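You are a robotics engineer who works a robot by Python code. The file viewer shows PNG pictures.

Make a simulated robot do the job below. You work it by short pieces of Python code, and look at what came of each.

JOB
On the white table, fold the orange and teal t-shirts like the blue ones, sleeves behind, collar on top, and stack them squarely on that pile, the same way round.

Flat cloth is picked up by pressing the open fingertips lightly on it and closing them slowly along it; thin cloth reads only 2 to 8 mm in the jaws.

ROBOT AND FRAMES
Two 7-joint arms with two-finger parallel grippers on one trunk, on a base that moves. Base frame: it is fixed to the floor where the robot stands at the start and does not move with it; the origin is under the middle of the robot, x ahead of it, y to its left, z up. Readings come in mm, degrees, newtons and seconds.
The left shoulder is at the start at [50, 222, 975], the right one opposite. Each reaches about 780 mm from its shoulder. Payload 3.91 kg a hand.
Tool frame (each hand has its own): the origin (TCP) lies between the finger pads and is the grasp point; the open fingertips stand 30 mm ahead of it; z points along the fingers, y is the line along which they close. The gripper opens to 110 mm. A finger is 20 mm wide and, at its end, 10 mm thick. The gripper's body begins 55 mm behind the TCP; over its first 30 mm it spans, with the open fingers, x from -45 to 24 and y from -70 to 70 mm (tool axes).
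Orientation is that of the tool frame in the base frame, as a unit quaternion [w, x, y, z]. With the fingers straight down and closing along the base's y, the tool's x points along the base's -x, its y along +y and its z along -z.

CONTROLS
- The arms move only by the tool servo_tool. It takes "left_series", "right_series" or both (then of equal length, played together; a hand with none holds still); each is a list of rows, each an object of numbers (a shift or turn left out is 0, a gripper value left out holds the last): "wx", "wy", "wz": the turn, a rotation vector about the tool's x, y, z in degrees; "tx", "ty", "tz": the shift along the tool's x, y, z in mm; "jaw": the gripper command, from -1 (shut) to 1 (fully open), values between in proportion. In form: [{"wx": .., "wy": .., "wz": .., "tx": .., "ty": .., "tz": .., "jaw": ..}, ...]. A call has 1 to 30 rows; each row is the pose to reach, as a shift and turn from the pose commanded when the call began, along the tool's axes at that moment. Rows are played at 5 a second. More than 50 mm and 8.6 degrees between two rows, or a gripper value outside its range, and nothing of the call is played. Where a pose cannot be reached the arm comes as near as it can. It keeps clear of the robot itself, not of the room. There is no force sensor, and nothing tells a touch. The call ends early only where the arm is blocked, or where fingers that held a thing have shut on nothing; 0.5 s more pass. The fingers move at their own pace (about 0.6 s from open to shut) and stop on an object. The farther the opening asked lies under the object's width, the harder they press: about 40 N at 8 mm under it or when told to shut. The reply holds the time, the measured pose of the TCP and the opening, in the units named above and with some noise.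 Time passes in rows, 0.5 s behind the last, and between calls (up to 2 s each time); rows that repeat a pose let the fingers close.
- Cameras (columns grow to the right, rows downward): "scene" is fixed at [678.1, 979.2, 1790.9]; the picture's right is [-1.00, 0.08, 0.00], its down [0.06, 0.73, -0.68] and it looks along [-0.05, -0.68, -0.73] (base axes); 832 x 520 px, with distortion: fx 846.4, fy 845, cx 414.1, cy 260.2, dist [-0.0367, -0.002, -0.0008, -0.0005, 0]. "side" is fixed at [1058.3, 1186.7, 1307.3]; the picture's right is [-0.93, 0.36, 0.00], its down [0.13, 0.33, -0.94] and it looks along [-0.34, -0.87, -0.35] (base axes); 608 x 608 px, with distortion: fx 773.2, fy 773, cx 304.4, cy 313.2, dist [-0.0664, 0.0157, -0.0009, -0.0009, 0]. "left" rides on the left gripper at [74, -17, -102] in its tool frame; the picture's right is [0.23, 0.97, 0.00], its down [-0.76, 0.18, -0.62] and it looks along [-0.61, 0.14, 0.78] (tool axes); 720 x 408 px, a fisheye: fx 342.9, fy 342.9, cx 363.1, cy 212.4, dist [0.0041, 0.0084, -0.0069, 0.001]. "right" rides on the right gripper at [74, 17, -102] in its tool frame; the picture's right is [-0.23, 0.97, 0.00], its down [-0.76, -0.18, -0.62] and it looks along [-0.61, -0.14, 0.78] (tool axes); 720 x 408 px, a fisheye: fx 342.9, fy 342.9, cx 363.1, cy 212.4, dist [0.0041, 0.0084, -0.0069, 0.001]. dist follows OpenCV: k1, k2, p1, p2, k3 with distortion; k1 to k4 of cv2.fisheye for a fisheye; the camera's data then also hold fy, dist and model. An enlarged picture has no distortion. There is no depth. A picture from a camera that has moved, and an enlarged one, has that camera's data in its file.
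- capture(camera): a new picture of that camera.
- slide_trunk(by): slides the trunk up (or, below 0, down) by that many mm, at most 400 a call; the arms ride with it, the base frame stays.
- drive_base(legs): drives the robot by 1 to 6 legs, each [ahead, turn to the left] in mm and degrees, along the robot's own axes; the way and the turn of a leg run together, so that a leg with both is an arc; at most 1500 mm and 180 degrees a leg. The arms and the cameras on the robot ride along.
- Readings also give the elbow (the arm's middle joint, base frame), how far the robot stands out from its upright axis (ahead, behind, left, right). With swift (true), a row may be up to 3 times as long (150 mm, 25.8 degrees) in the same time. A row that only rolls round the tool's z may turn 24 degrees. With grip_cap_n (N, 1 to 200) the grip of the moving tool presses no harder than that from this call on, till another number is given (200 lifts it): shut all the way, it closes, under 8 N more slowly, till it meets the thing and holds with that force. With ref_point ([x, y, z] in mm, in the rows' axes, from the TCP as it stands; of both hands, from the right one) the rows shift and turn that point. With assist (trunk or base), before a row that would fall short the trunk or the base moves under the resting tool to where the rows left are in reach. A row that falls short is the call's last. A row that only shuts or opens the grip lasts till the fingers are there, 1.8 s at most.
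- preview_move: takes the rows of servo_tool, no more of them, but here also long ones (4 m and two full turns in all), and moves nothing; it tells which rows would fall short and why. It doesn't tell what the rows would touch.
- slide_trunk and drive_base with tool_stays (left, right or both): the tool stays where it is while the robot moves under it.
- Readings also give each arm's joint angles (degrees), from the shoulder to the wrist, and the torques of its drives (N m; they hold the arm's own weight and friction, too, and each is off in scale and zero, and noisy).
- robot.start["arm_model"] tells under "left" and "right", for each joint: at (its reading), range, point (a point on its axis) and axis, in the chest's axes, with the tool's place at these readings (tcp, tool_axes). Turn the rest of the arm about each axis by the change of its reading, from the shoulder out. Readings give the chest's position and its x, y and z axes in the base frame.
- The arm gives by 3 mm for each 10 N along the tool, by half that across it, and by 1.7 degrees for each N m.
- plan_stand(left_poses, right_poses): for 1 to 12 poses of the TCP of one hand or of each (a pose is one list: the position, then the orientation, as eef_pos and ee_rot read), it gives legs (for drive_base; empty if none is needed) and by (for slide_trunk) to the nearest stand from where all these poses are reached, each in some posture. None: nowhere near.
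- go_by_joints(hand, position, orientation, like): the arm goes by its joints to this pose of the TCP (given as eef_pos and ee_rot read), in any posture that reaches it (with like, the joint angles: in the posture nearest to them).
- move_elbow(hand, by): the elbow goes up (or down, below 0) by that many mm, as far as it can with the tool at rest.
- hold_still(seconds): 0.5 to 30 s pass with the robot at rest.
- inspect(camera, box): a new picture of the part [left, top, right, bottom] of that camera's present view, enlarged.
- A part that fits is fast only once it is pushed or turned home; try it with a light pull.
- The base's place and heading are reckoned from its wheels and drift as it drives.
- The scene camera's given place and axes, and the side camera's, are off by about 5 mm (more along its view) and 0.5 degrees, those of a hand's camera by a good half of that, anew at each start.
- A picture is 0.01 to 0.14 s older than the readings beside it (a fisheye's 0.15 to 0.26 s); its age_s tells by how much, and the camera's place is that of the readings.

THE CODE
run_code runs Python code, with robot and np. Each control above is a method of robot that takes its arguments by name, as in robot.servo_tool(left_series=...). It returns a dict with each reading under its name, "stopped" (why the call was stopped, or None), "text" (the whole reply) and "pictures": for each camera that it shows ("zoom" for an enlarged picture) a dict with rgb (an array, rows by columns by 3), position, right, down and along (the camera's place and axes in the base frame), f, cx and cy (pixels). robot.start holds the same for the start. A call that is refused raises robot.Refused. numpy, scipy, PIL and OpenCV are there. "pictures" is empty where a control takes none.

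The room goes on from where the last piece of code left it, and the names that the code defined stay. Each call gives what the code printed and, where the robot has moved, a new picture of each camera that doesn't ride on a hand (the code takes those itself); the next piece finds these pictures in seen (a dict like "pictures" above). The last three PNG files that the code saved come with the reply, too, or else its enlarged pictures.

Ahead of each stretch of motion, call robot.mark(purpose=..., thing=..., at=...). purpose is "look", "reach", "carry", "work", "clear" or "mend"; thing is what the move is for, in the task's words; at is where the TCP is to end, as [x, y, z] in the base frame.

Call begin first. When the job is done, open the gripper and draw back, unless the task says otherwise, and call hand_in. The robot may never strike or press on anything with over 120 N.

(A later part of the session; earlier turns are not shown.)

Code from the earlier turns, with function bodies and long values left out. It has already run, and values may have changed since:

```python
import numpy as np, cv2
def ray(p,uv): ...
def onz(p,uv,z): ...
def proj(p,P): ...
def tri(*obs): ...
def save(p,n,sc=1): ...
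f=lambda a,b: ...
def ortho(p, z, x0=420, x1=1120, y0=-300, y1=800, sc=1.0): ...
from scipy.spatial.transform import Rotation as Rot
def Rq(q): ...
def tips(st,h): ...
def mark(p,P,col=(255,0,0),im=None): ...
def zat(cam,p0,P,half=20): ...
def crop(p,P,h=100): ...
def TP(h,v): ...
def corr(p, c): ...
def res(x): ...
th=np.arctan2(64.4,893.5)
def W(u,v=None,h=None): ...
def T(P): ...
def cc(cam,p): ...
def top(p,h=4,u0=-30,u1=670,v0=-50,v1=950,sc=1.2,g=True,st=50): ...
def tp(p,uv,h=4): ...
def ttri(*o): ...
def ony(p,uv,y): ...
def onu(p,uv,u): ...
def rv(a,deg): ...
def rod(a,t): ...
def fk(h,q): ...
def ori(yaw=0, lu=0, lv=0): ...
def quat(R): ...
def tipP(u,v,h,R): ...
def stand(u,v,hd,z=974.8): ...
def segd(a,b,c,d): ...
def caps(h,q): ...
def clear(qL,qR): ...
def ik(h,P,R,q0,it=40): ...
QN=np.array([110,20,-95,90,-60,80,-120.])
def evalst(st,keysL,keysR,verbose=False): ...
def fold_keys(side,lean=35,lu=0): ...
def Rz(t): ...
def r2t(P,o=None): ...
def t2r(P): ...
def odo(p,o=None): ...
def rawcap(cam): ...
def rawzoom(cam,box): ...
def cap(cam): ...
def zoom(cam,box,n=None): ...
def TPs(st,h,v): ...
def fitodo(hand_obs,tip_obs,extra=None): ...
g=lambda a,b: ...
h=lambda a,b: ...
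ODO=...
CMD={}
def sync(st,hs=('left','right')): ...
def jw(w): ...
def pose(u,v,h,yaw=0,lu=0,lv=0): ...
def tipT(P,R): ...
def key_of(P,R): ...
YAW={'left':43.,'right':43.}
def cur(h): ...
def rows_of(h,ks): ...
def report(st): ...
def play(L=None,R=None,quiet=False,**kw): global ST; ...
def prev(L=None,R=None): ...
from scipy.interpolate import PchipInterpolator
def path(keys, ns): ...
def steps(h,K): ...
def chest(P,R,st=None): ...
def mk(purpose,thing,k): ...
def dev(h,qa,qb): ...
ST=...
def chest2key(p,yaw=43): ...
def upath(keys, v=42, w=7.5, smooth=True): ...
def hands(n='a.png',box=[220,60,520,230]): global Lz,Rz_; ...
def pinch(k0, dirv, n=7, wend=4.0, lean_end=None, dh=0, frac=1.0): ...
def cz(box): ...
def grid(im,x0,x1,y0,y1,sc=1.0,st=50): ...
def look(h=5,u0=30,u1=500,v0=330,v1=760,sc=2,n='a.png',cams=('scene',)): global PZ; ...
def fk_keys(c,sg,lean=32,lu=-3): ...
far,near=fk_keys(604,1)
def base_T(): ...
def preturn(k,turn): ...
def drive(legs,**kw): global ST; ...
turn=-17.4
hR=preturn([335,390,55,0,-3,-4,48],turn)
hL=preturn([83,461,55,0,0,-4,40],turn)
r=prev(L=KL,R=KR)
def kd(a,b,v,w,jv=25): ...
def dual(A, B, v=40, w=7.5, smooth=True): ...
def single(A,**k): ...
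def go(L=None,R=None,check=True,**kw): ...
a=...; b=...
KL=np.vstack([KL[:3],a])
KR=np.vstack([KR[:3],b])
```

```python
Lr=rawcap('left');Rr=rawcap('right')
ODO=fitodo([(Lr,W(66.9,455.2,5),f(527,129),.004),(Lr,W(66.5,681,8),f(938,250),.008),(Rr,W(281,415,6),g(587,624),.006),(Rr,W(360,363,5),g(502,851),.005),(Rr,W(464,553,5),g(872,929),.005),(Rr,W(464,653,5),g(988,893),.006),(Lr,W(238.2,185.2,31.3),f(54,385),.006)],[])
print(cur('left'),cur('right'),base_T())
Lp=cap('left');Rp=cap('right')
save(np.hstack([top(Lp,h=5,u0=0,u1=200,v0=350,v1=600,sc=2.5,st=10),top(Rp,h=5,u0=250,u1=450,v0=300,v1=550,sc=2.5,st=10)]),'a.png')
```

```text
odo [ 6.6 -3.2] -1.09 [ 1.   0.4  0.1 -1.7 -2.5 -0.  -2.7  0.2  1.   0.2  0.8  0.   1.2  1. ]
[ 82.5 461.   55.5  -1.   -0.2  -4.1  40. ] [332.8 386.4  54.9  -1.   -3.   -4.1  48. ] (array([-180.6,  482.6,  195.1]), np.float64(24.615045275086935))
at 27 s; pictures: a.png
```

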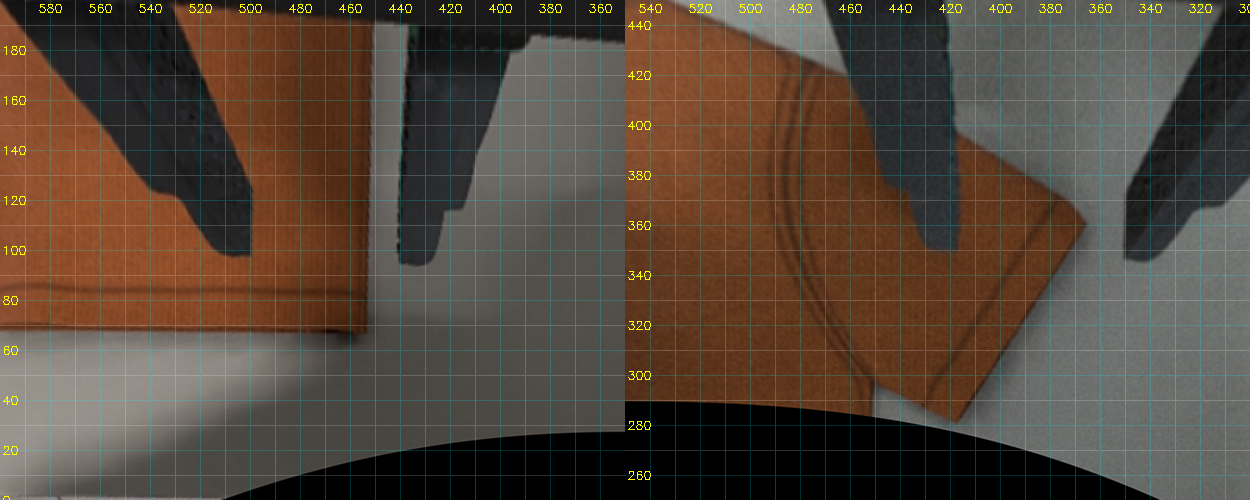

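```python
def pinch(k0,dirv,n=7,wend=4.,lean_end=None,dh=0,frac=1.0,lead=0.7):
    out=[];k0=np.array(k0,float);w0=k0[6]
    for i in range(1,n+2):
        a=min(1,i/n);aj=np.clip((i-lead)/n,0,1);k=k0.copy()
        k[:2]+=np.array(dirv)*(w0-wend)*a/2*frac;k[2]+=dh*a;w=w0+(wend-w0)*aj
        k[6]=w0 if w0-w<3 else (w if w>9 else 0)
        if lean_end is not None: k[4:6]=k0[4:6]+(np.array(lean_end)-k0[4:6])*min(1,2*a)
        out.append(k)
    out[-1][6]=0
    return np.array(out)
kL=np.array([83,461,0.5,0,0,-4,40.]);kR=np.array([334,390,1.5,0,-3,-4,48.])
mk('reach','orange t-shirt',kL)
a,b=dual([cur('left'),kL],[cur('right'),kR],v=18)
if go(L=a,R=b):
    mk('work','orange t-shirt',[83,479,0,0,0,-2])
    go(L=pinch(kL,(0,1),7,lean_end=(0,-2),dh=-0.3),R=pinch(kR,(0,1),7,lean_end=(-3,-2),dh=-0.3))
    hands('b.png');look(h=6,cams=('scene','side'),sc=1.8)
```

```text
left tip [ 82.5 460.8   3.1   0.1  -0.1  -3.9] w 40.6 err [-0.5 -0.1  2.6] q [104, -15, -93, 100, -78, 85, -90] tq [6.67, 0.81, 3.6, -0.62, 0.04, -0.32, 0.04]
right tip [334.  389.5   3.6   0.1  -3.1  -3.8] w 47.0 err [-0.  -0.4  2.1] q [121, 63, -123, 109, -80, 76, -114] tq [6.59, -4.07, 4.34, -1.93, 0.28, -0.35, 0.02]
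t 28.3 chest [-181.1  482.6  195.4] stopped None
left tip [ 82.7 477.8   3.2   0.2  -0.3  -1.7] w 3.2 err [-0.5 -1.   3. ] q [103, -10, -93, 105, -79, 83, -91] tq [7.18, 1.17, 2.55, -0.74, 0.01, 0.21, 0.03]
right tip [333.8 411.6   3.3  -0.1  -2.9  -2.1] w 2.6 err [-0.1 -0.5  2.1] q [119, 57, -122, 107, -79, 76, -111] tq [6.34, -4.06, 3.82, -1.85, 0.16, -0.12, 0.02]
t 30.2 chest [-181.1  482.4  195.1] stopped None
at 30 s; pictures: scene, side, b.png, a.png
```

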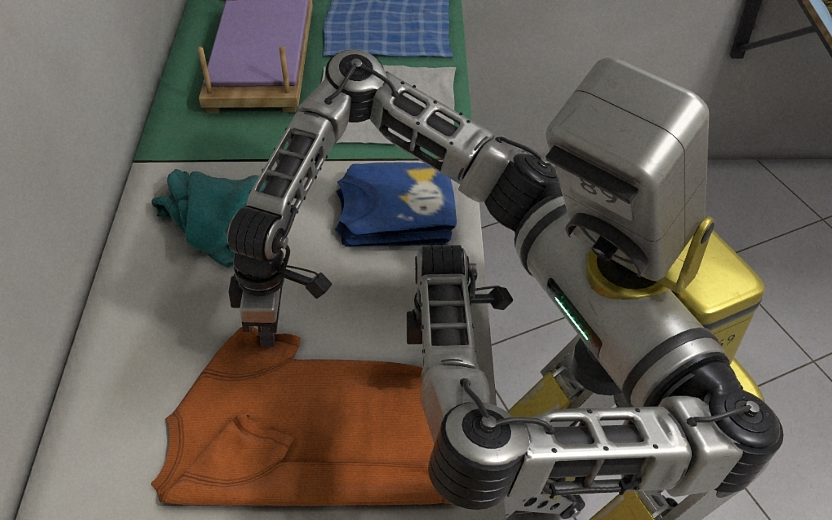

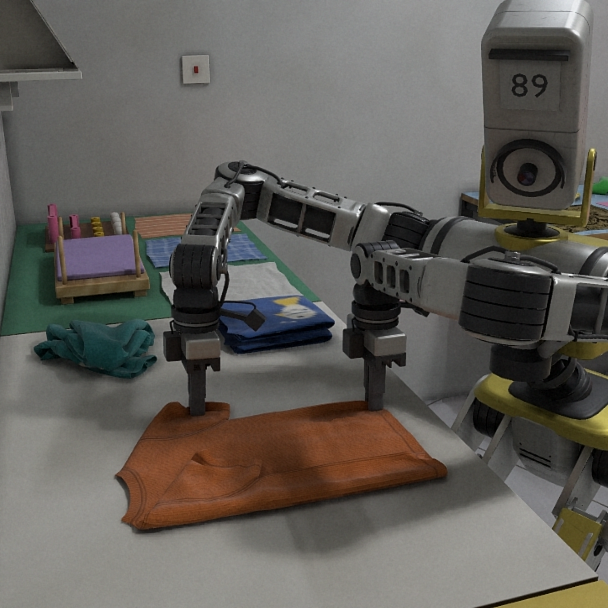

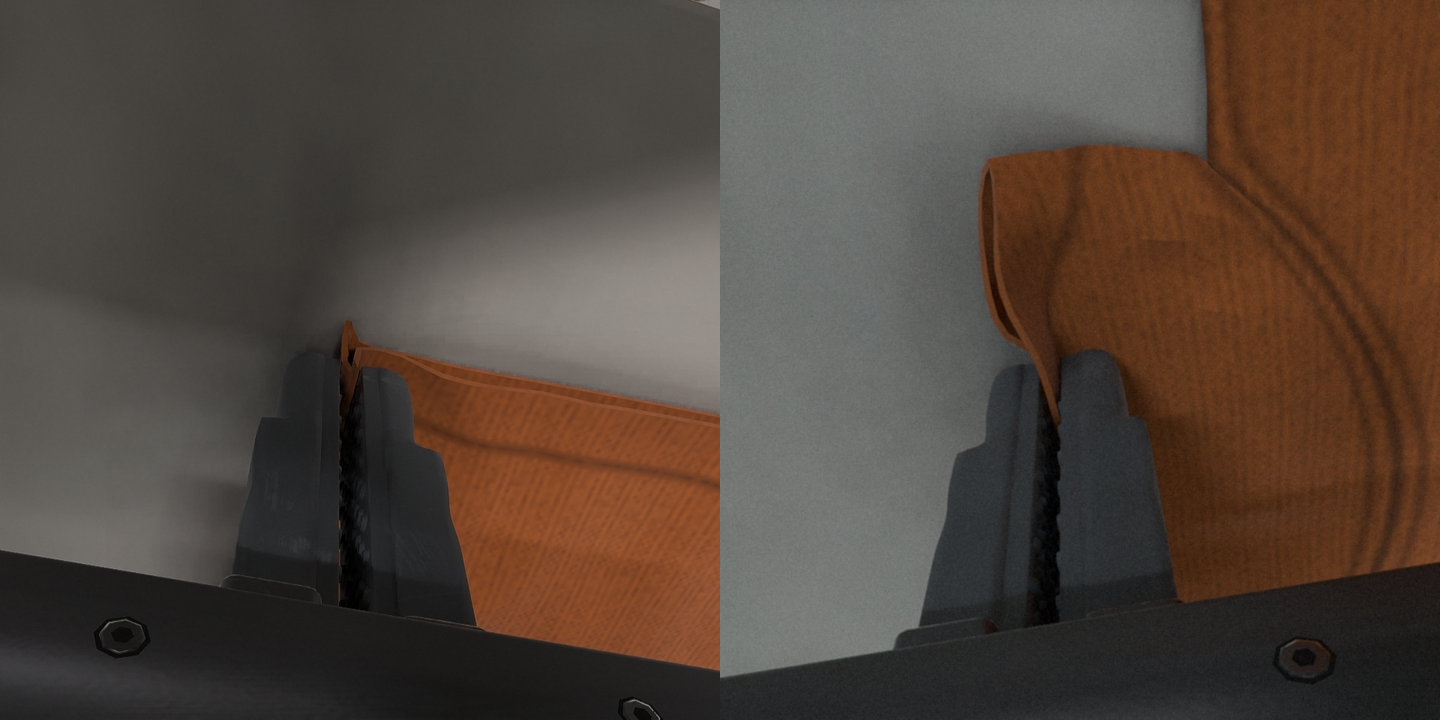

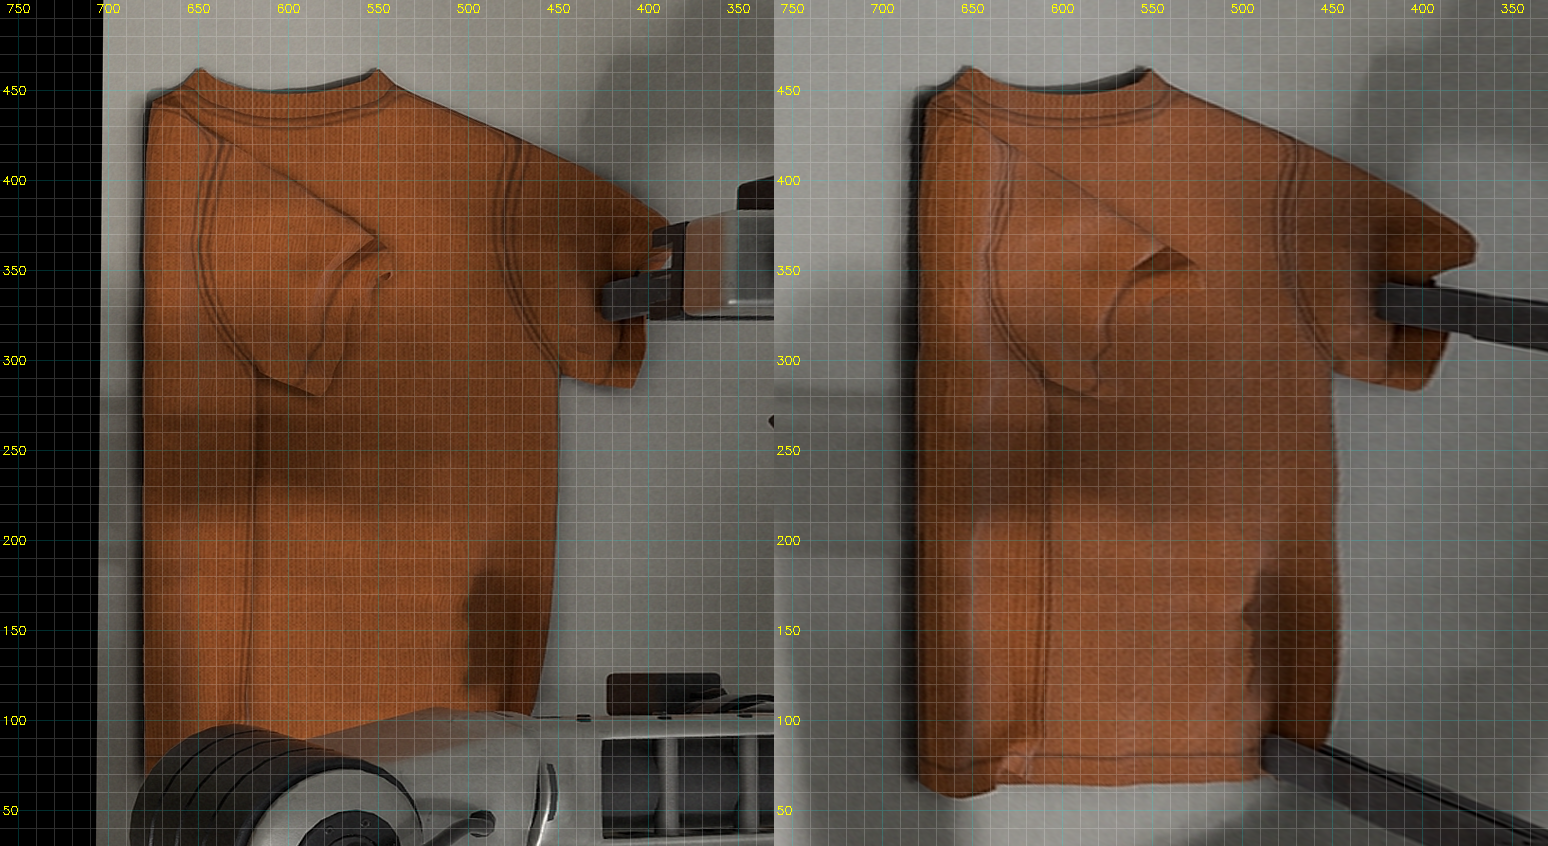

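```python
KL=path([cur('left'),[83,485,22,0,0,6,0],[83,502,35,0,0,15,0],[83,520,30,0,0,25,0],[83,535,17,0,0,32,0]],[3,3,3,3])
KR=path([cur('right'),[333,436,53,0,-3,6,0],[333,498,88,0,-3,15,0],[333,564,68,0,-3,25,0],[333,605,25,0,-3,32,0]],[3,3,3,3])
mk('work','orange t-shirt',KR[-1]);go(L=KL,R=KR)
hands('b.png',box=[120,0,620,280]);look(h=6,cams=('scene','side'),sc=1.8)
```

```text
left tip [ 83.  535.   17.2   0.2  -0.3  32.3] w 2.9 err [-0.2  0.1  0.2] q [86, 26, -84, 123, -81, 64, -109] tq [9.7, -1.34, 5.07, 0.23, 0.1, -0.56, 0.09]
right tip [333.  604.8  25.1  -0.2  -3.1  32.1] w 2.6 err [-0.  -0.2  0.1] q [105, -6, -123, 45, -70, 106, -113] tq [11.86, 0.84, 2.88, -4.04, -0.19, 0.57, -0.05]
t 33.1 chest [-180.7  482.3  194.6] stopped None
at 33 s; pictures: scene, side, b.png, a.png
```

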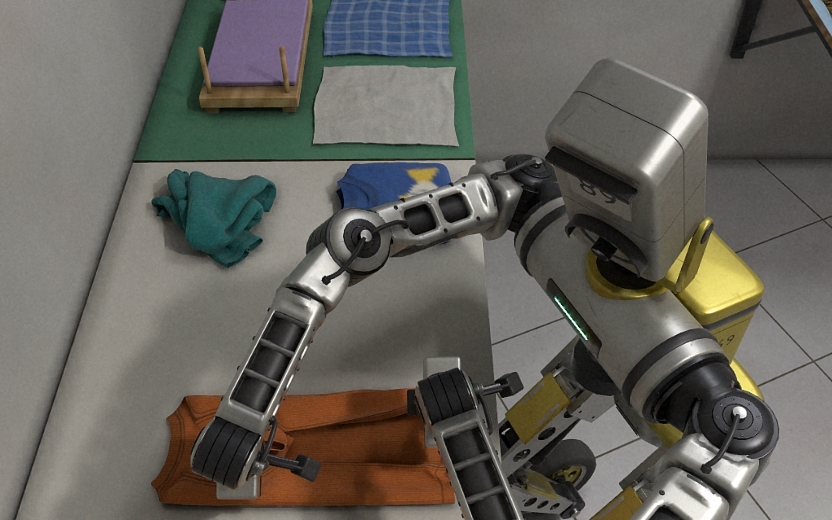

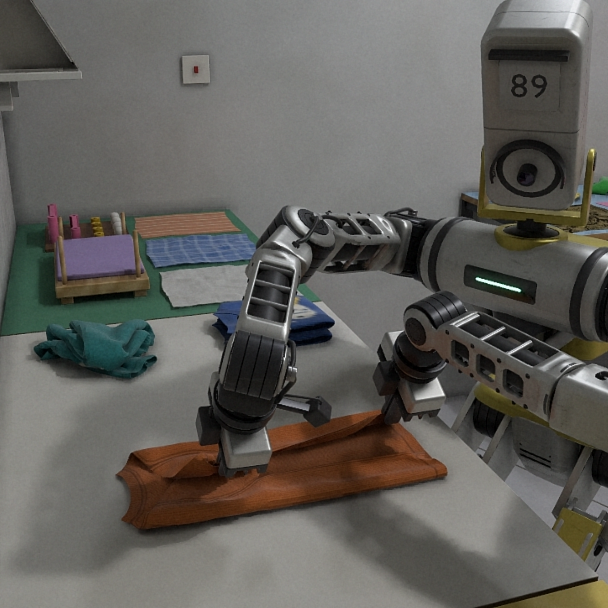

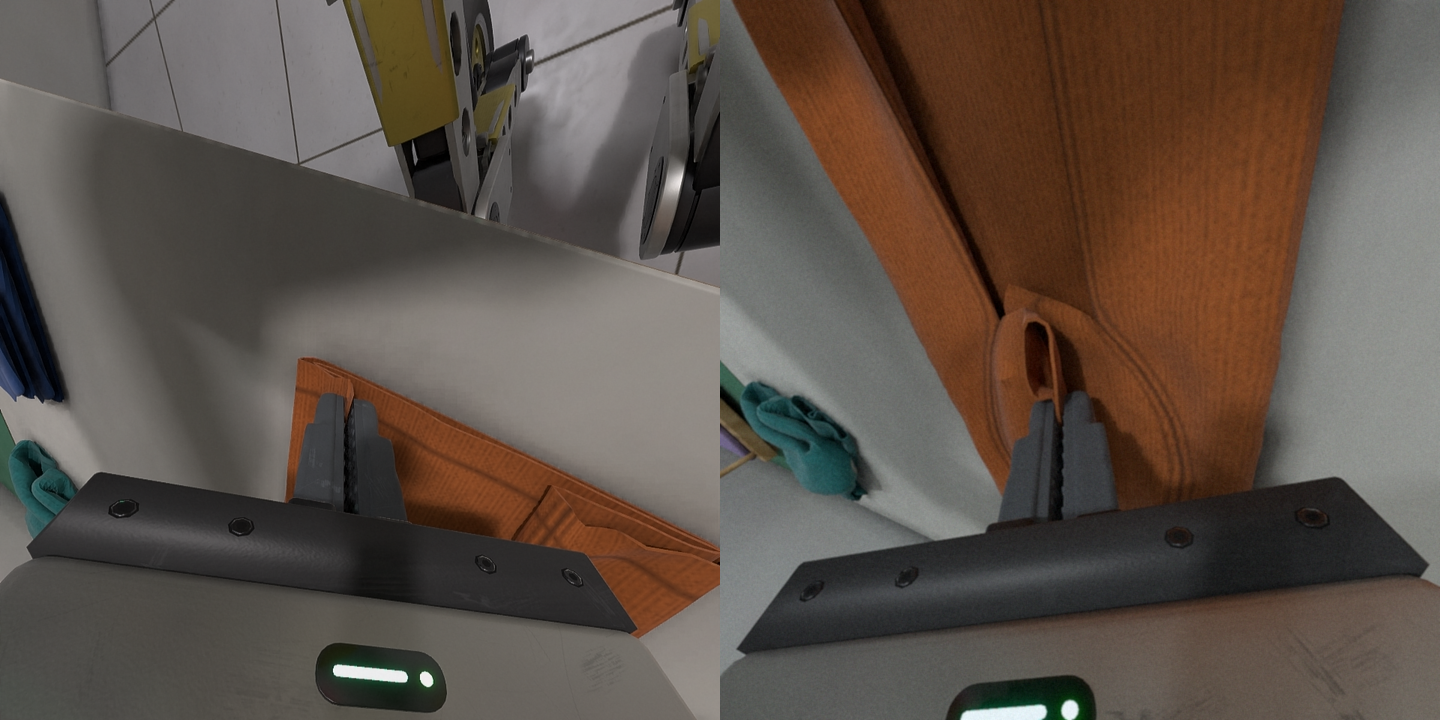

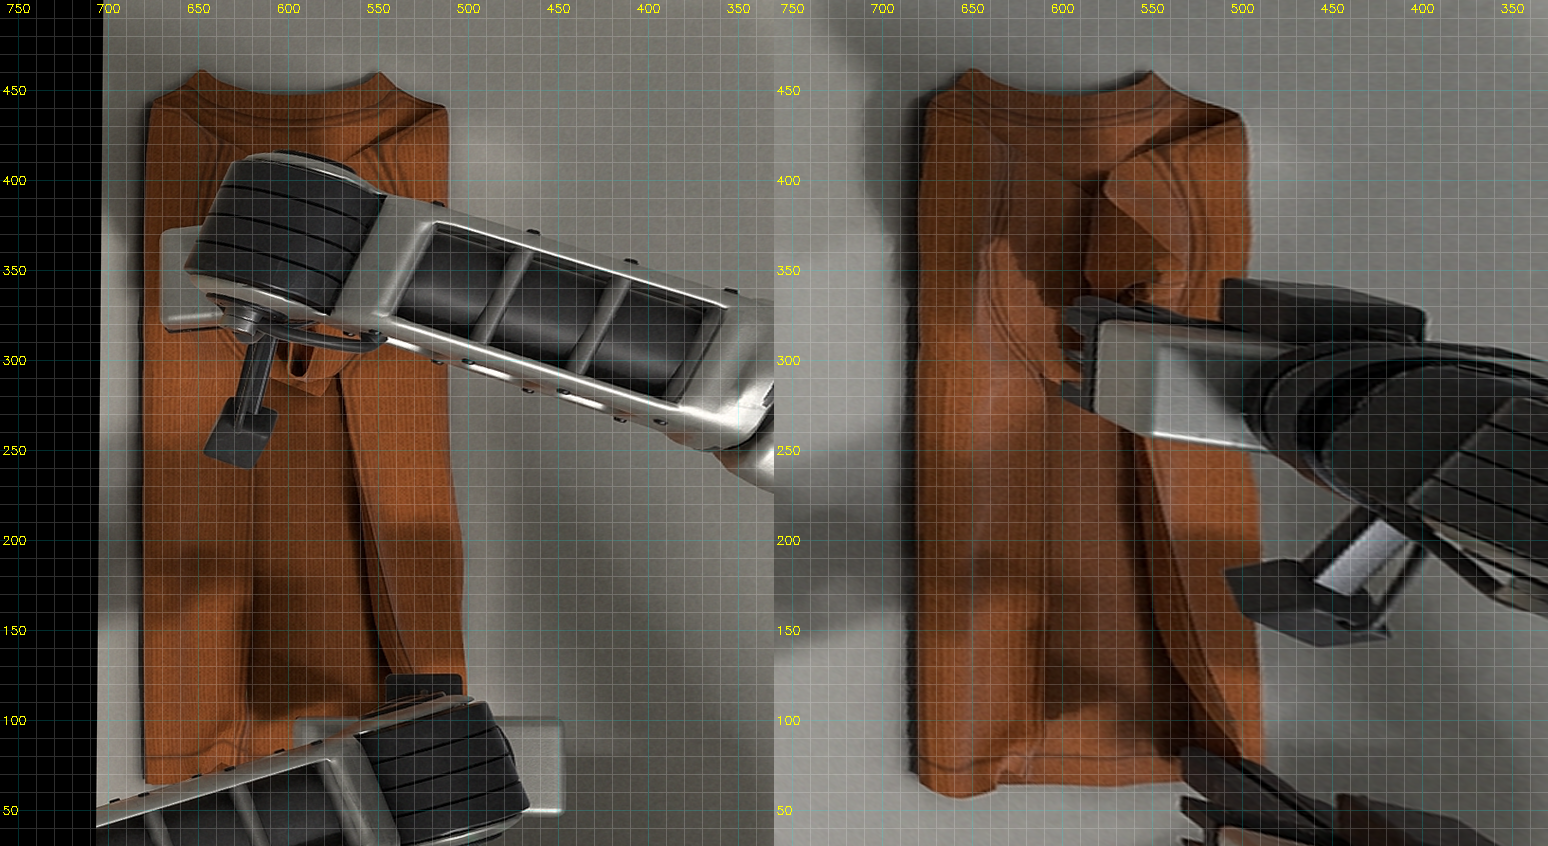

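```python
zoom('side',[140,410,290,530],'a.png')
p=zoom('left',[200,100,460,250],'b.png')
print(tp(p,[(0,0)]),tp(Lz,[(300,359),(352,377)],6))
```

```text
[[ 72.3 392.7   4. ]] [[ 72.  498.3   6. ]
 [ 68.5 528.7   6. ]]
at 33 s; pictures: a.png, b.png
```

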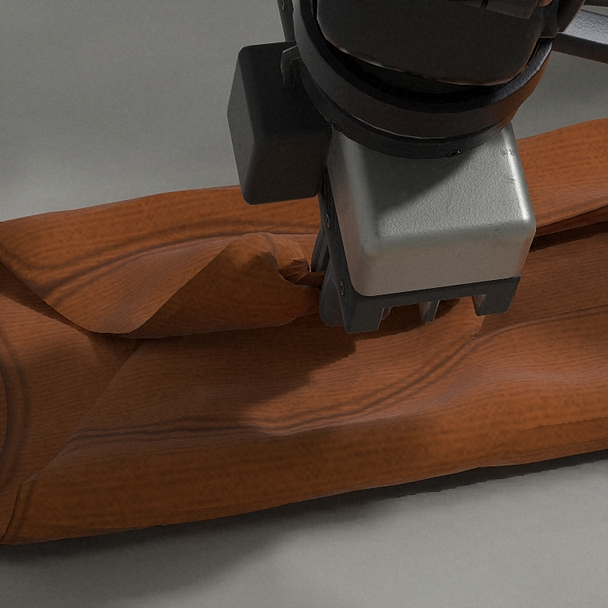

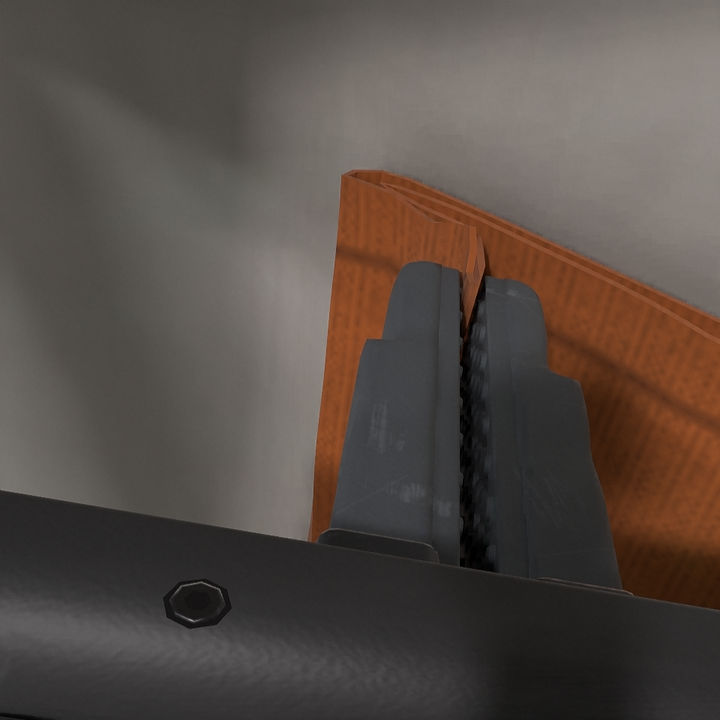

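```python
def capsf(h,q):
    p,R,pts,_=fk(h,q);x,y,z=R.T;cy=-17 if h=='left' else 17
    return [(pts[1],pts[3],55),(pts[3],pts[5],46),(pts[5],p-z*135,44),(p-z*82-y*35,p-z*82+y*35,30),(p-z*75-x*28,p-z*100-x*28,20),(p-z*106+x*76+y*cy,p-z*135+x*30,20)]
caps=capsf
def evalq(st,keysL,keysR,verbose=False,q0=None):
    c,Rc=stand(*st);qL=np.array(ST['left_joint angles']) if q0 is None else q0[0].copy();qR=np.array(ST['right_joint angles']) if q0 is None else q0[1].copy();worst=0;cl=1e9;cb=1e9;el=1e9;m7=1e9
    for i,(kl,kr) in enumerate(zip(keysL,keysR)):
        RL=ori(*kl[3:6]);RR=ori(*kr[3:6])
        if i==0 and q0 is None:
            qL=QN.copy();qR=QN.copy();qL[6]=np.clip(-120+(kl[3]-st[2]),-168,168);qR[6]=np.clip(-120-(kr[3]-st[2]),-168,168)
        qL,e1,a1=ik('left',Rc.T@(tipP(*kl[:3],RL)-c),Rc.T@RL,qL,40);qR,e2,a2=ik('right',Rc.T@(tipP(*kr[:3],RR)-c),Rc.T@RR,qR,40)
        worst=max(worst,e1,e2,a1*3,a2*3);d,d2=clear(qL,qR);cl=min(cl,d);cb=min(cb,d2);el=min(el,qL[3],qR[3])
        if verbose: print(qL.round(0),qR.round(0),round(e1),round(e2),round(a1),round(a2),round(d),round(d2))
    return round(worst),round(cl),round(cb),round(el)
for yl,yr in((90,90),(-90,-90),(-90,90),(270,90)):
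    Lk=[(90,658,0,yl,0,8),(230,658,150,yl,0,8),(380,658,15,yl,0,8)];Rk=[(90,536,0,yr,0,-8),(230,536,150,yr,0,-8),(380,536,15,yr,0,-8)]
    for hd in(0,12,24.6):
        print(yl,yr,hd,evalq((-180.6,482.6,hd),Lk,Rk,hd==12))
```

```text
90 90 0 (252, 22, 104, 66)
[ 110.   47. -106.  133.  -78.   72.  -19.] [ 108.   21. -101.  129.  -83.   69. -152.] 0 0 0 0 20 105
[119.  30. -98.  90. -59.  91. -42.] [  93.   19.  -60.  100.  -84.  112. -169.] 0 17 0 7 27 199
[  98.    6. -102.   43.  -69.   85.  -67.] [  89.   45.  -81.   87.  -97.   86. -169.] 0 173 0 49 177 192
90 90 12 (173, 20, 105, 43)
90 90 24.6 (101, 20, 89, 6)
-90 -90 0 (193, -17, 97, 37)
[  68.   50.  -62.  139.  -91.  101. -169.] [ 114.   20. -105.  129.  -80.   64.   27.] 30 0 28 0 46 105
[  92.   25.  -59.  110.  -83.  112. -169.] [121.  24. -97.  95. -60.  86.  -8.] 72 0 28 0 36 186
[  80.   54.  -76.   90.  -86.   85. -169.] [ 101.   16. -103.   63.  -72.   79.  -33.] 219 0 78 0 240 201
-90 -90 12 (233, 36, 105, 63)
-90 -90 24.6 (290, 37, 91, 81)
-90 90 0 (252, 21, 97, 79)
[  68.   50.  -62.  139.  -91.  101. -169.] [ 108.   21. -101.  129.  -83.   69. -152.] 30 0 28 0 82 105
[  92.   25.  -59.  110.  -83.  112. -169.] [  93.   19.  -60.  100.  -84.  112. -169.] 72 17 28 7 28 186
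[  80.   54.  -76.   90.  -86.   85. -169.] [  89.   45.  -81.   87.  -97.   86. -169.] 219 173 78 49 334 226
-90 90 12 (233, 28, 105, 87)
-90 90 24.6 (290, 35, 89, 82)
270 90 0 (252, 55, 104, 66)
[ 112.   46. -109.  133.  -77.   71.  161.] [ 108.   21. -101.  129.  -83.   69. -152.] 0 0 0 0 56 105
[ 122.   29. -101.   90.  -57.   89.  137.] [  93.   19.  -60.  100.  -84.  112. -169.] 0 17 0 7 57 199
[  99.    6. -105.   43.  -66.   84.  113.] [  89.   45.  -81.   87.  -97.   86. -169.] 0 173 0 49 215 191
270 90 12 (173, 56, 105, 43)
270 90 24.6 (101, 55, 89, 6)
at 33 s; pictures: none, as the robot has not moved
```

```python
a,b=dual([cur('left'),[83,548,19,0,0,33,0],[83,560,16,0,0,34,0]],[cur('right'),[333,609,24,0,-2,35,0],[333,609,21,0,-2,38,0]],v=10)
KL=np.vstack([a,[[83,560,16,0,0,34,12],[83,561,19,0,0,34,24]]]);KR=np.vstack([b,[[333,609,21,0,-2,38,12],[333,611,25,0,-2,38,24]]])
a,b=dual([KL[-1],[83,582,38,0,0,32,28],[83,596,65,0,0,22,36]],[KR[-1],[333,640,48,0,-2,36,28],[325,645,80,0,-4,24,36]],v=[18,25])
mk('work','orange t-shirt',KL[-1])
if go(L=np.vstack([KL,a]),R=np.vstack([KR,b])):
    hands('b.png',box=[120,0,620,280]);look(h=8,cams=('scene','side'),sc=1.8)
    zoom('side',[100,390,460,560],'c.png')
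```

```text
PREVIEW 11 right hand would fall short: row 8, 9 (row 8: joint 2, 6 at its end (1 is at the shoulder); short by 12.0 mm and 0.0 degrees; another posture of the arm reaches the last pose; with assist the robot looks for a place from which the rows are in reach)
at 33 s; pictures: scene, side
```

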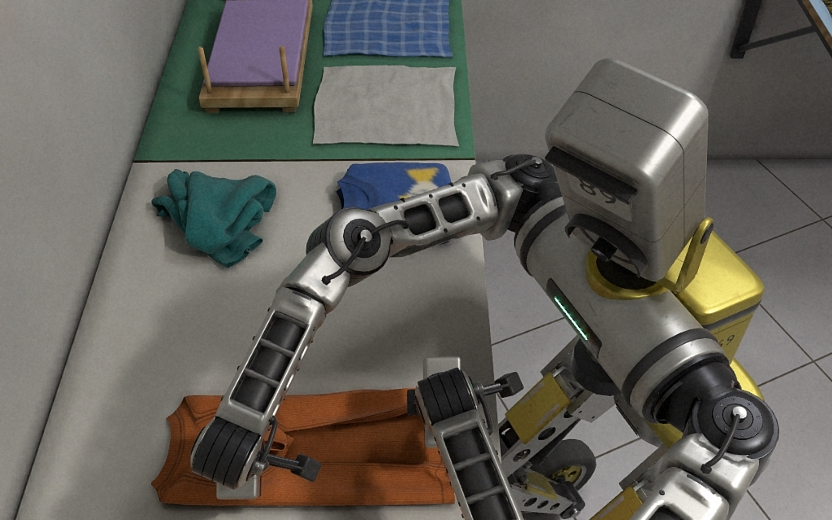

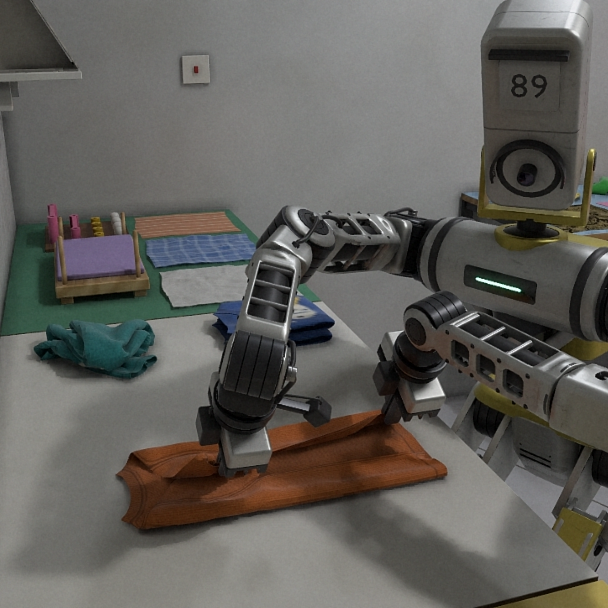

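```python
a,b=dual([KL[-1],[83,582,36,0,0,32,28],[83,596,62,0,0,22,36]],[KR[-1],[333,636,40,0,-3,28,28],[325,645,72,0,-5,14,36]],v=[18,25])
mk('work','orange t-shirt',KL[-1])
if go(L=np.vstack([KL,a]),R=np.vstack([KR,b])):
    hands('b.png',box=[120,0,620,280]);look(h=8,cams=('scene','side'),sc=1.8)
    zoom('side',[100,390,460,560],'c.png')
```

```text
left tip [ 83.  595.9  61.7   0.2  -0.3  22. ] w 36.8 err [-0.2 -0.1 -0.3] q [96, 30, -81, 122, -71, 77, -112] tq [9.51, -0.6, 5.3, -1.31, 0.26, -0.37, 0.03]
right tip [325.  645.4  71.9  -0.1  -5.   14.1] w 37.1 err [ 0.   0.4 -0.1] q [113, 0, -116, 56, -65, 96, -108] tq [10.48, 0.62, 3.52, -5.38, -0.07, 0.33, -0.05]
t 36.4 chest [-180.6  482.5  194.9] stopped None
at 36 s; pictures: scene, side, b.png, a.png, c.png
```

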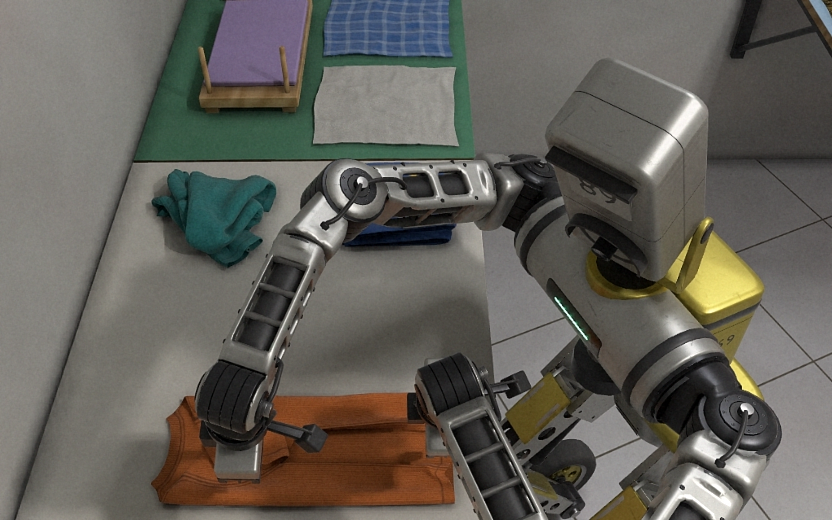

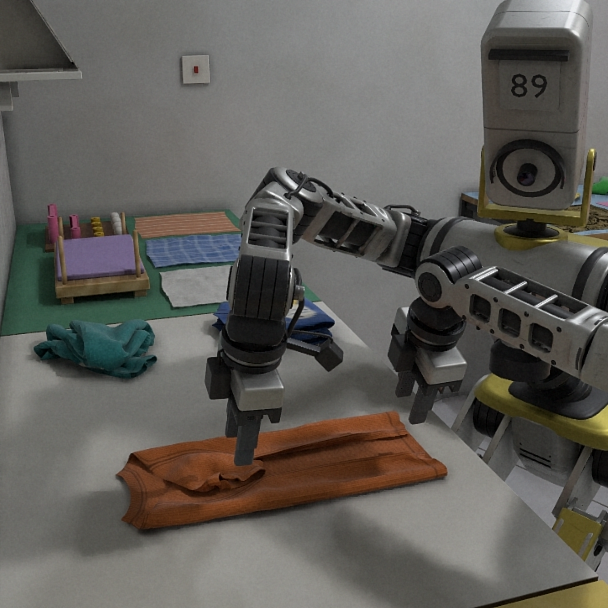

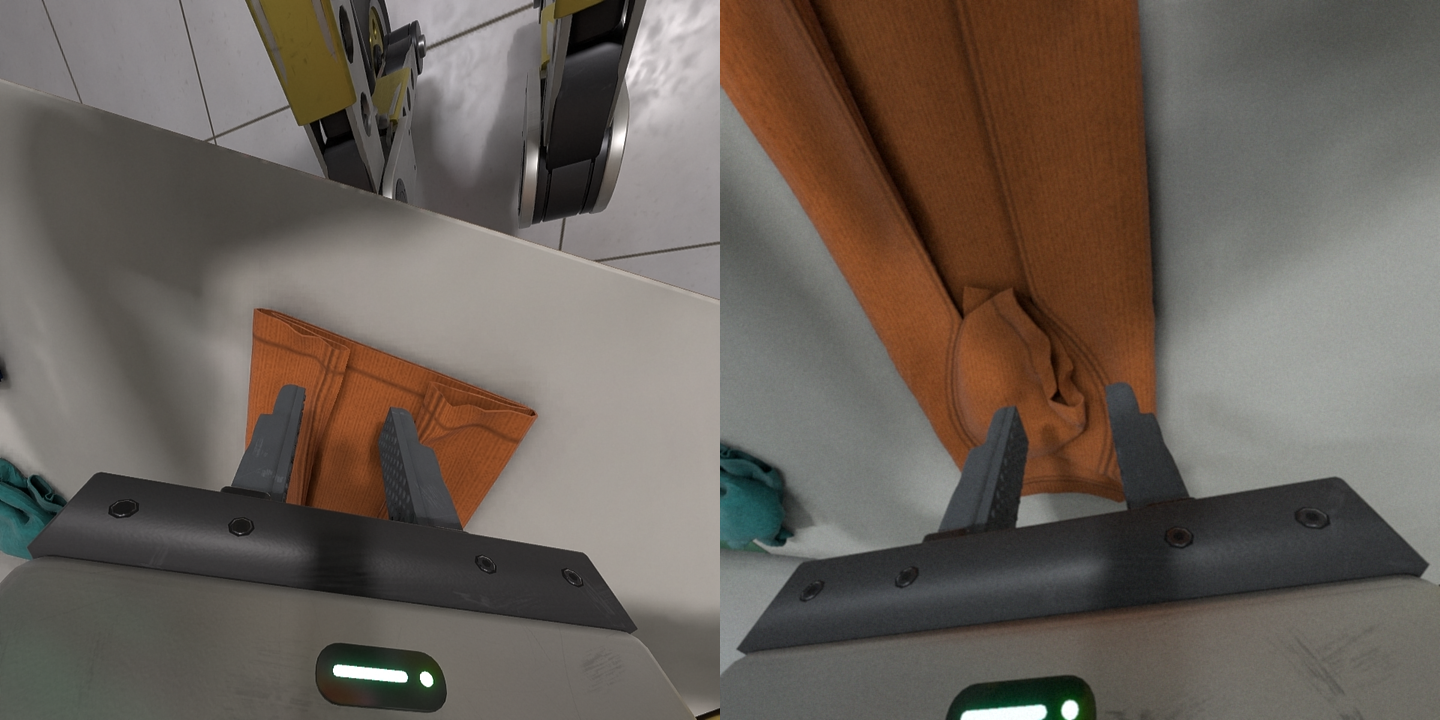

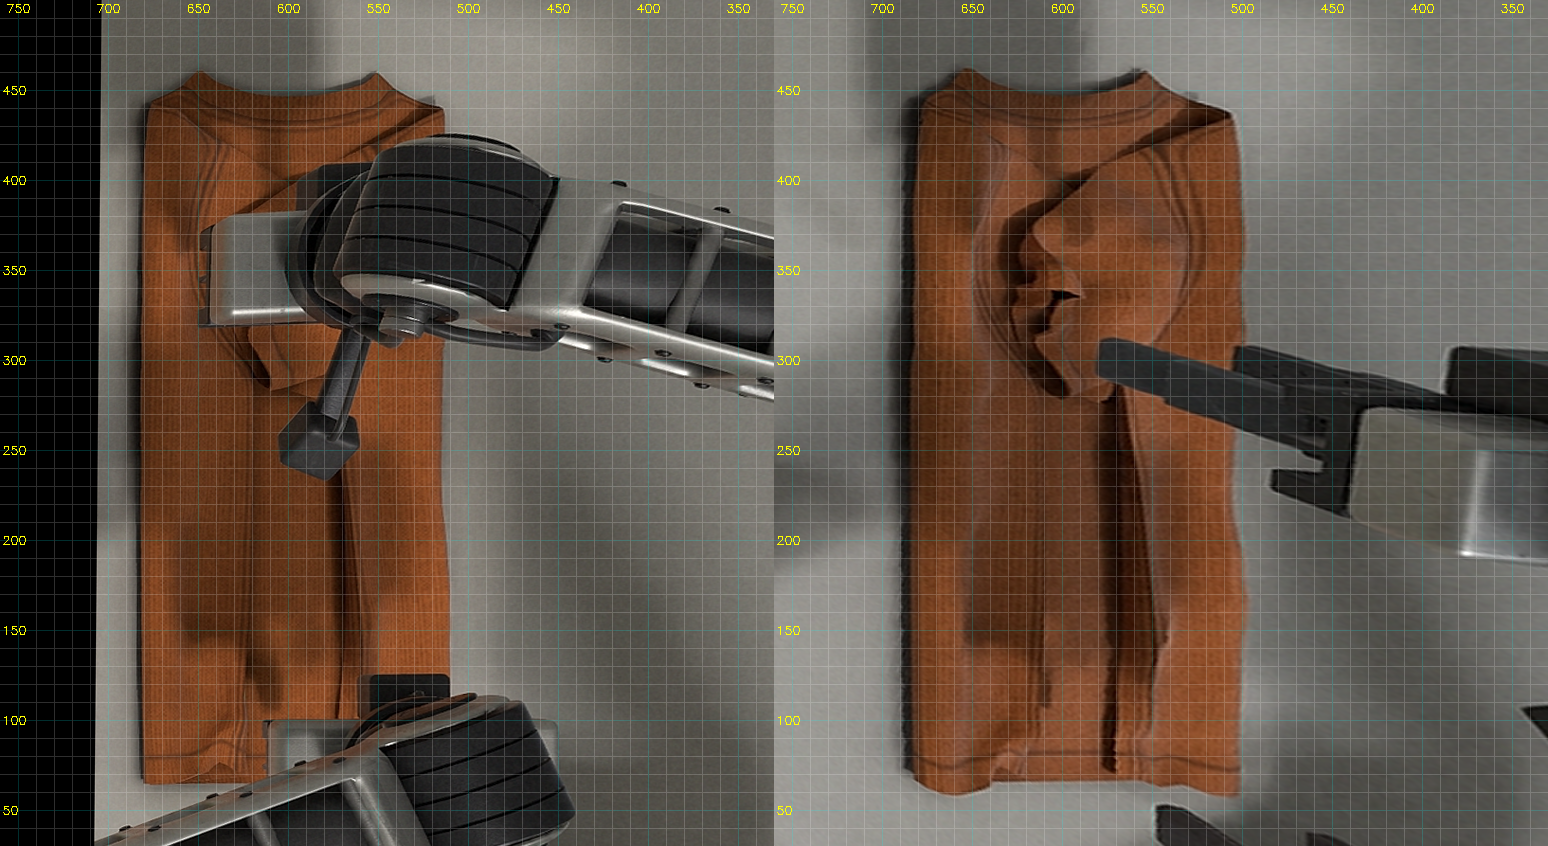

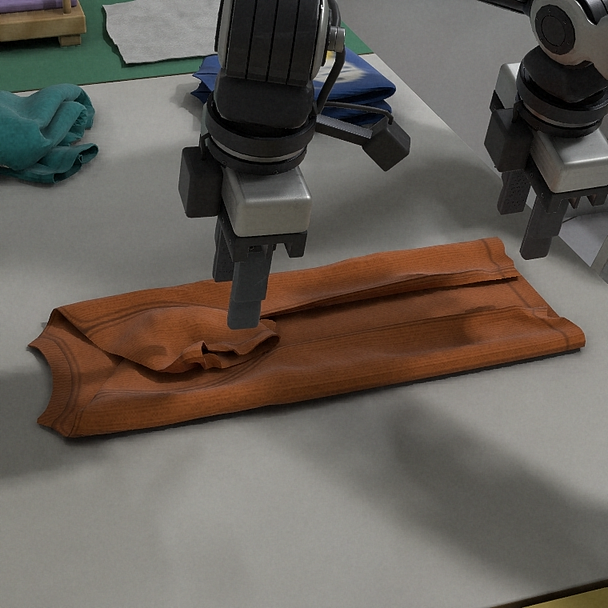

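```python
def vprev(KL,KR,turn):
    a={}
    if KL is not None: a['left_series']=rows_of('left',[preturn(k,turn) for k in KL])
    if KR is not None: a['right_series']=rows_of('right',[preturn(k,turn) for k in KR])
    return robot.preview_move(**a)['text']
turn=-16.6
for yl,yr,lam in((90,-90,13),(100,-80,10),(105,-75,8),(110,-70,6),(75,-105,8),(70,-110,6)):
    def kk(u,h_,lu,w): return [u,663,h_,yl,lu,lam,w],[u,529,h_,yr,lu,-lam,w]
    seq=[([60,650,70,yl/2,0,lam,40],[150,540,70,yr/2,0,-lam,40]),kk(73,50,-4,40),kk(73,0,-4,40),kk(91,0,-2,0),kk(45,25,-5,0),kk(90,110,0,0),kk(210,150,5,0),kk(310,100,8,0),kk(372,30,12,0)]
    print(yl,yr,lam,vprev([a for a,b in seq],[b for a,b in seq],turn)[:400])
    print(evalq((-180.6,482.6,8),[a for a,b in seq],[b for a,b in seq]))
```

```text
90 -90 13 left hand would fall short: row 5 (row 5: joint 4 at its end (1 is at the shoulder); short by 28.0 mm and 2.0 degrees; another posture of the arm reaches the last pose; with assist the robot looks for a place from which the rows are in reach)
(22, 6, 44, 24)
100 -80 10 left hand would fall short: row 5 (row 5: joint 4 at its end (1 is at the shoulder); short by 27.0 mm and 2.0 degrees; another posture of the arm reaches the last pose; with assist the robot looks for a place from which the rows are in reach)
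(21, 2, 46, 24)
105 -75 8 left hand would fall short: row 5 (row 5: joint 4 at its end (1 is at the shoulder); short by 27.0 mm and 2.0 degrees; another posture of the arm reaches the last pose; with assist the robot looks for a place from which the rows are in reach)
(21, 7, 47, 23)
110 -70 6 left hand would fall short: row 5 (row 5: joint 4 at its end (1 is at the shoulder); short by 26.0 mm and 2.0 degrees; another posture of the arm reaches the last pose; with assist the robot looks for a place from which the rows are in reach)
(21, 14, 48, 23)
75 -105 8 left hand would fall short: row 5 (row 5: joint 4 at its end (1 is at the shoulder); short by 27.0 mm and 2.0 degrees; another posture of the arm reaches the last pose; with assist the robot looks for a place from which the rows are in reach)
(21, -15, 47, 23)
70 -110 6 left hand would fall short: row 5 (row 5: joint 4 at its end (1 is at the shoulder); short by 26.0 mm and 2.0 degrees; another posture of the arm reaches the last pose; with assist the robot looks for a place from which the rows are in reach)
(21, -12, 48, 23)
at 36 s; pictures: scene, side
```

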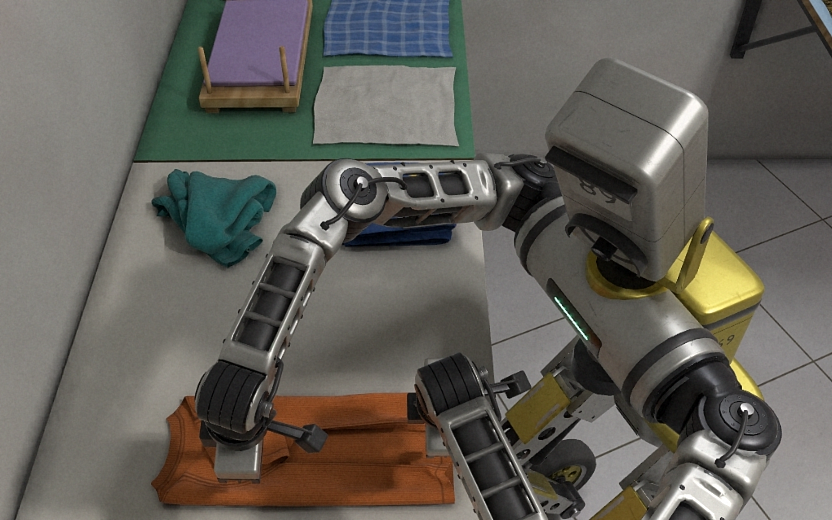

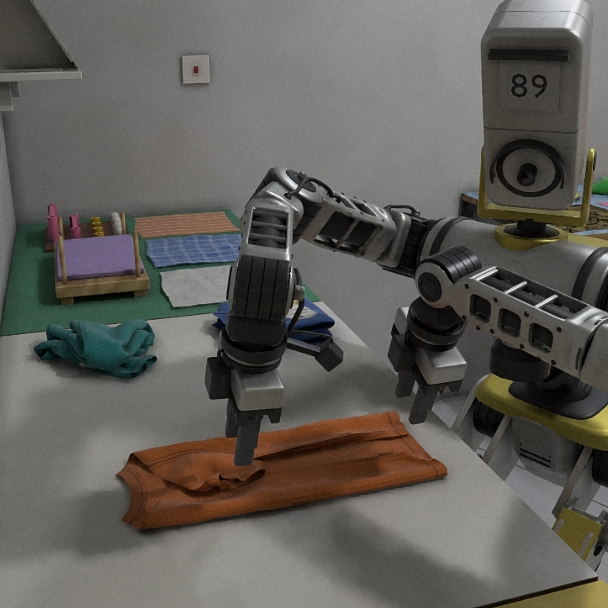

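```python
def simclear(KL,KR,step=1):
    qL=np.array(ST['left_joint angles']);qR=np.array(ST['right_joint angles']);out=[]
    for kl,kr in list(zip(KL,KR))[::step]:
        qL,e1,_=ik('left',*chest(*pose(*kl[:6])),qL,15);qR,e2,_=ik('right',*chest(*pose(*kr[:6])),qR,15)
        d,d2=clear(qL,qR);out.append((round(d),round(d2),round(max(e1,e2))))
    return out
hL=preturn([75,665,55,110,-2,8,40],turn);hR=preturn([75,527,55,-70,-2,-8,40],turn)
mL=(cur('left')+hL)/2;mL[:3]=[45,700,70];mR=(cur('right')+hR)/2;mR[:3]=[210,570,80]
KL,KR=dual([cur('left'),mL,hL],[cur('right'),mR,hR],w=8.2)
print(len(KL),simclear(KL,KR))
if min(c[0] for c in simclear(KL,KR))>10:
  mk('reach','orange t-shirt',hL)
  if go(L=KL,R=KR):
    drive([[0,turn]])
    Lr=rawcap('left');Rr=rawcap('right');save(np.vstack([Lr['rgb'],Rr['rgb']]),'b.png',1.5)
    zoom('side',[300,290,520,510],'c.png')
```

```text
17 [(87, 93, 0), (80, 94, 0), (81, 95, 0), (71, 98, 0), (66, 102, 0), (64, 106, 0), (65, 111, 0), (66, 117, 0), (67, 122, 0), (62, 123, 0), (44, 118, 0), (29, 113, 0), (16, 108, 0), (9, 104, 0), (10, 98, 0), (17, 82, 0), (22, 73, 0)]
at 36 s; pictures: none, as the robot has not moved
```

```python
m2L=preturn([75,690,70,100,-2,9,40],turn);m2R=preturn([90,500,70,-62,-2,-9,40],turn)
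KL,KR=dual([cur('left'),m2L,hL],[cur('right'),m2R,hR],w=8.2)
print(len(KL),simclear(KL,KR))
if min(c[0] for c in simclear(KL,KR))>15:
  mk('reach','orange t-shirt',hL)
  if go(L=KL,R=KR):
    drive([[0,turn]])
    Lr=rawcap('left');Rr=rawcap('right');save(np.vstack([Lr['rgb'],Rr['rgb']]),'b.png',1.5)
    zoom('side',[300,290,520,510],'c.png')
```

```text
17 [(89, 90, 0), (93, 86, 0), (94, 85, 0), (96, 85, 0), (101, 86, 0), (106, 89, 0), (112, 93, 0), (116, 99, 0), (115, 106, 0), (100, 113, 0), (85, 111, 0), (71, 107, 0), (61, 103, 0), (55, 100, 0), (54, 87, 0), (38, 75, 0), (22, 73, 0)]
left tip [ 11.7 730.   54.7 126.4  -4.3   7.1] w 40.0 err [-0.6 -0.4 -0.3] q [109, 57, -90, 139, -71, 84, 5] tq [7.64, -1.67, 4.12, -1.66, 0.02, -0.26, -0.03]
right tip [ 51.6 598.1  54.6 -53.6   0.3  -8.4] w 40.0 err [-0.  -0.1 -0.4] q [137, 14, -111, 128, -58, 53, -4] tq [6.45, 1.58, 3.33, -4.97, -0.07, -0.15, -0.12]
t 40.3 chest [-180.6  482.3  195. ] stopped None
[321.7, 304.9, 4.8] None []
left tip [ 76.7 662.6  54.8 109.2  -2.    8.1] w 40.0 err [0. 0. 0.] q [109, 57, -90, 139, -71, 84, 5] tq [6.91, -1.63, 3.96, -1.82, -0.05, -0.22, -0.02]
right tip [ 75.1 524.8  54.7 -70.5  -2.2  -8.2] w 40.0 err [0. 0. 0.] q [137, 14, -111, 128, -58, 53, -4] tq [6.24, 0.68, 3.62, -5.56, 0.07, -0.03, -0.04]
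t 41.7 chest [-180.6  482.6  195. ] stopped None
at 42 s; pictures: scene, side, b.png, c.png
```

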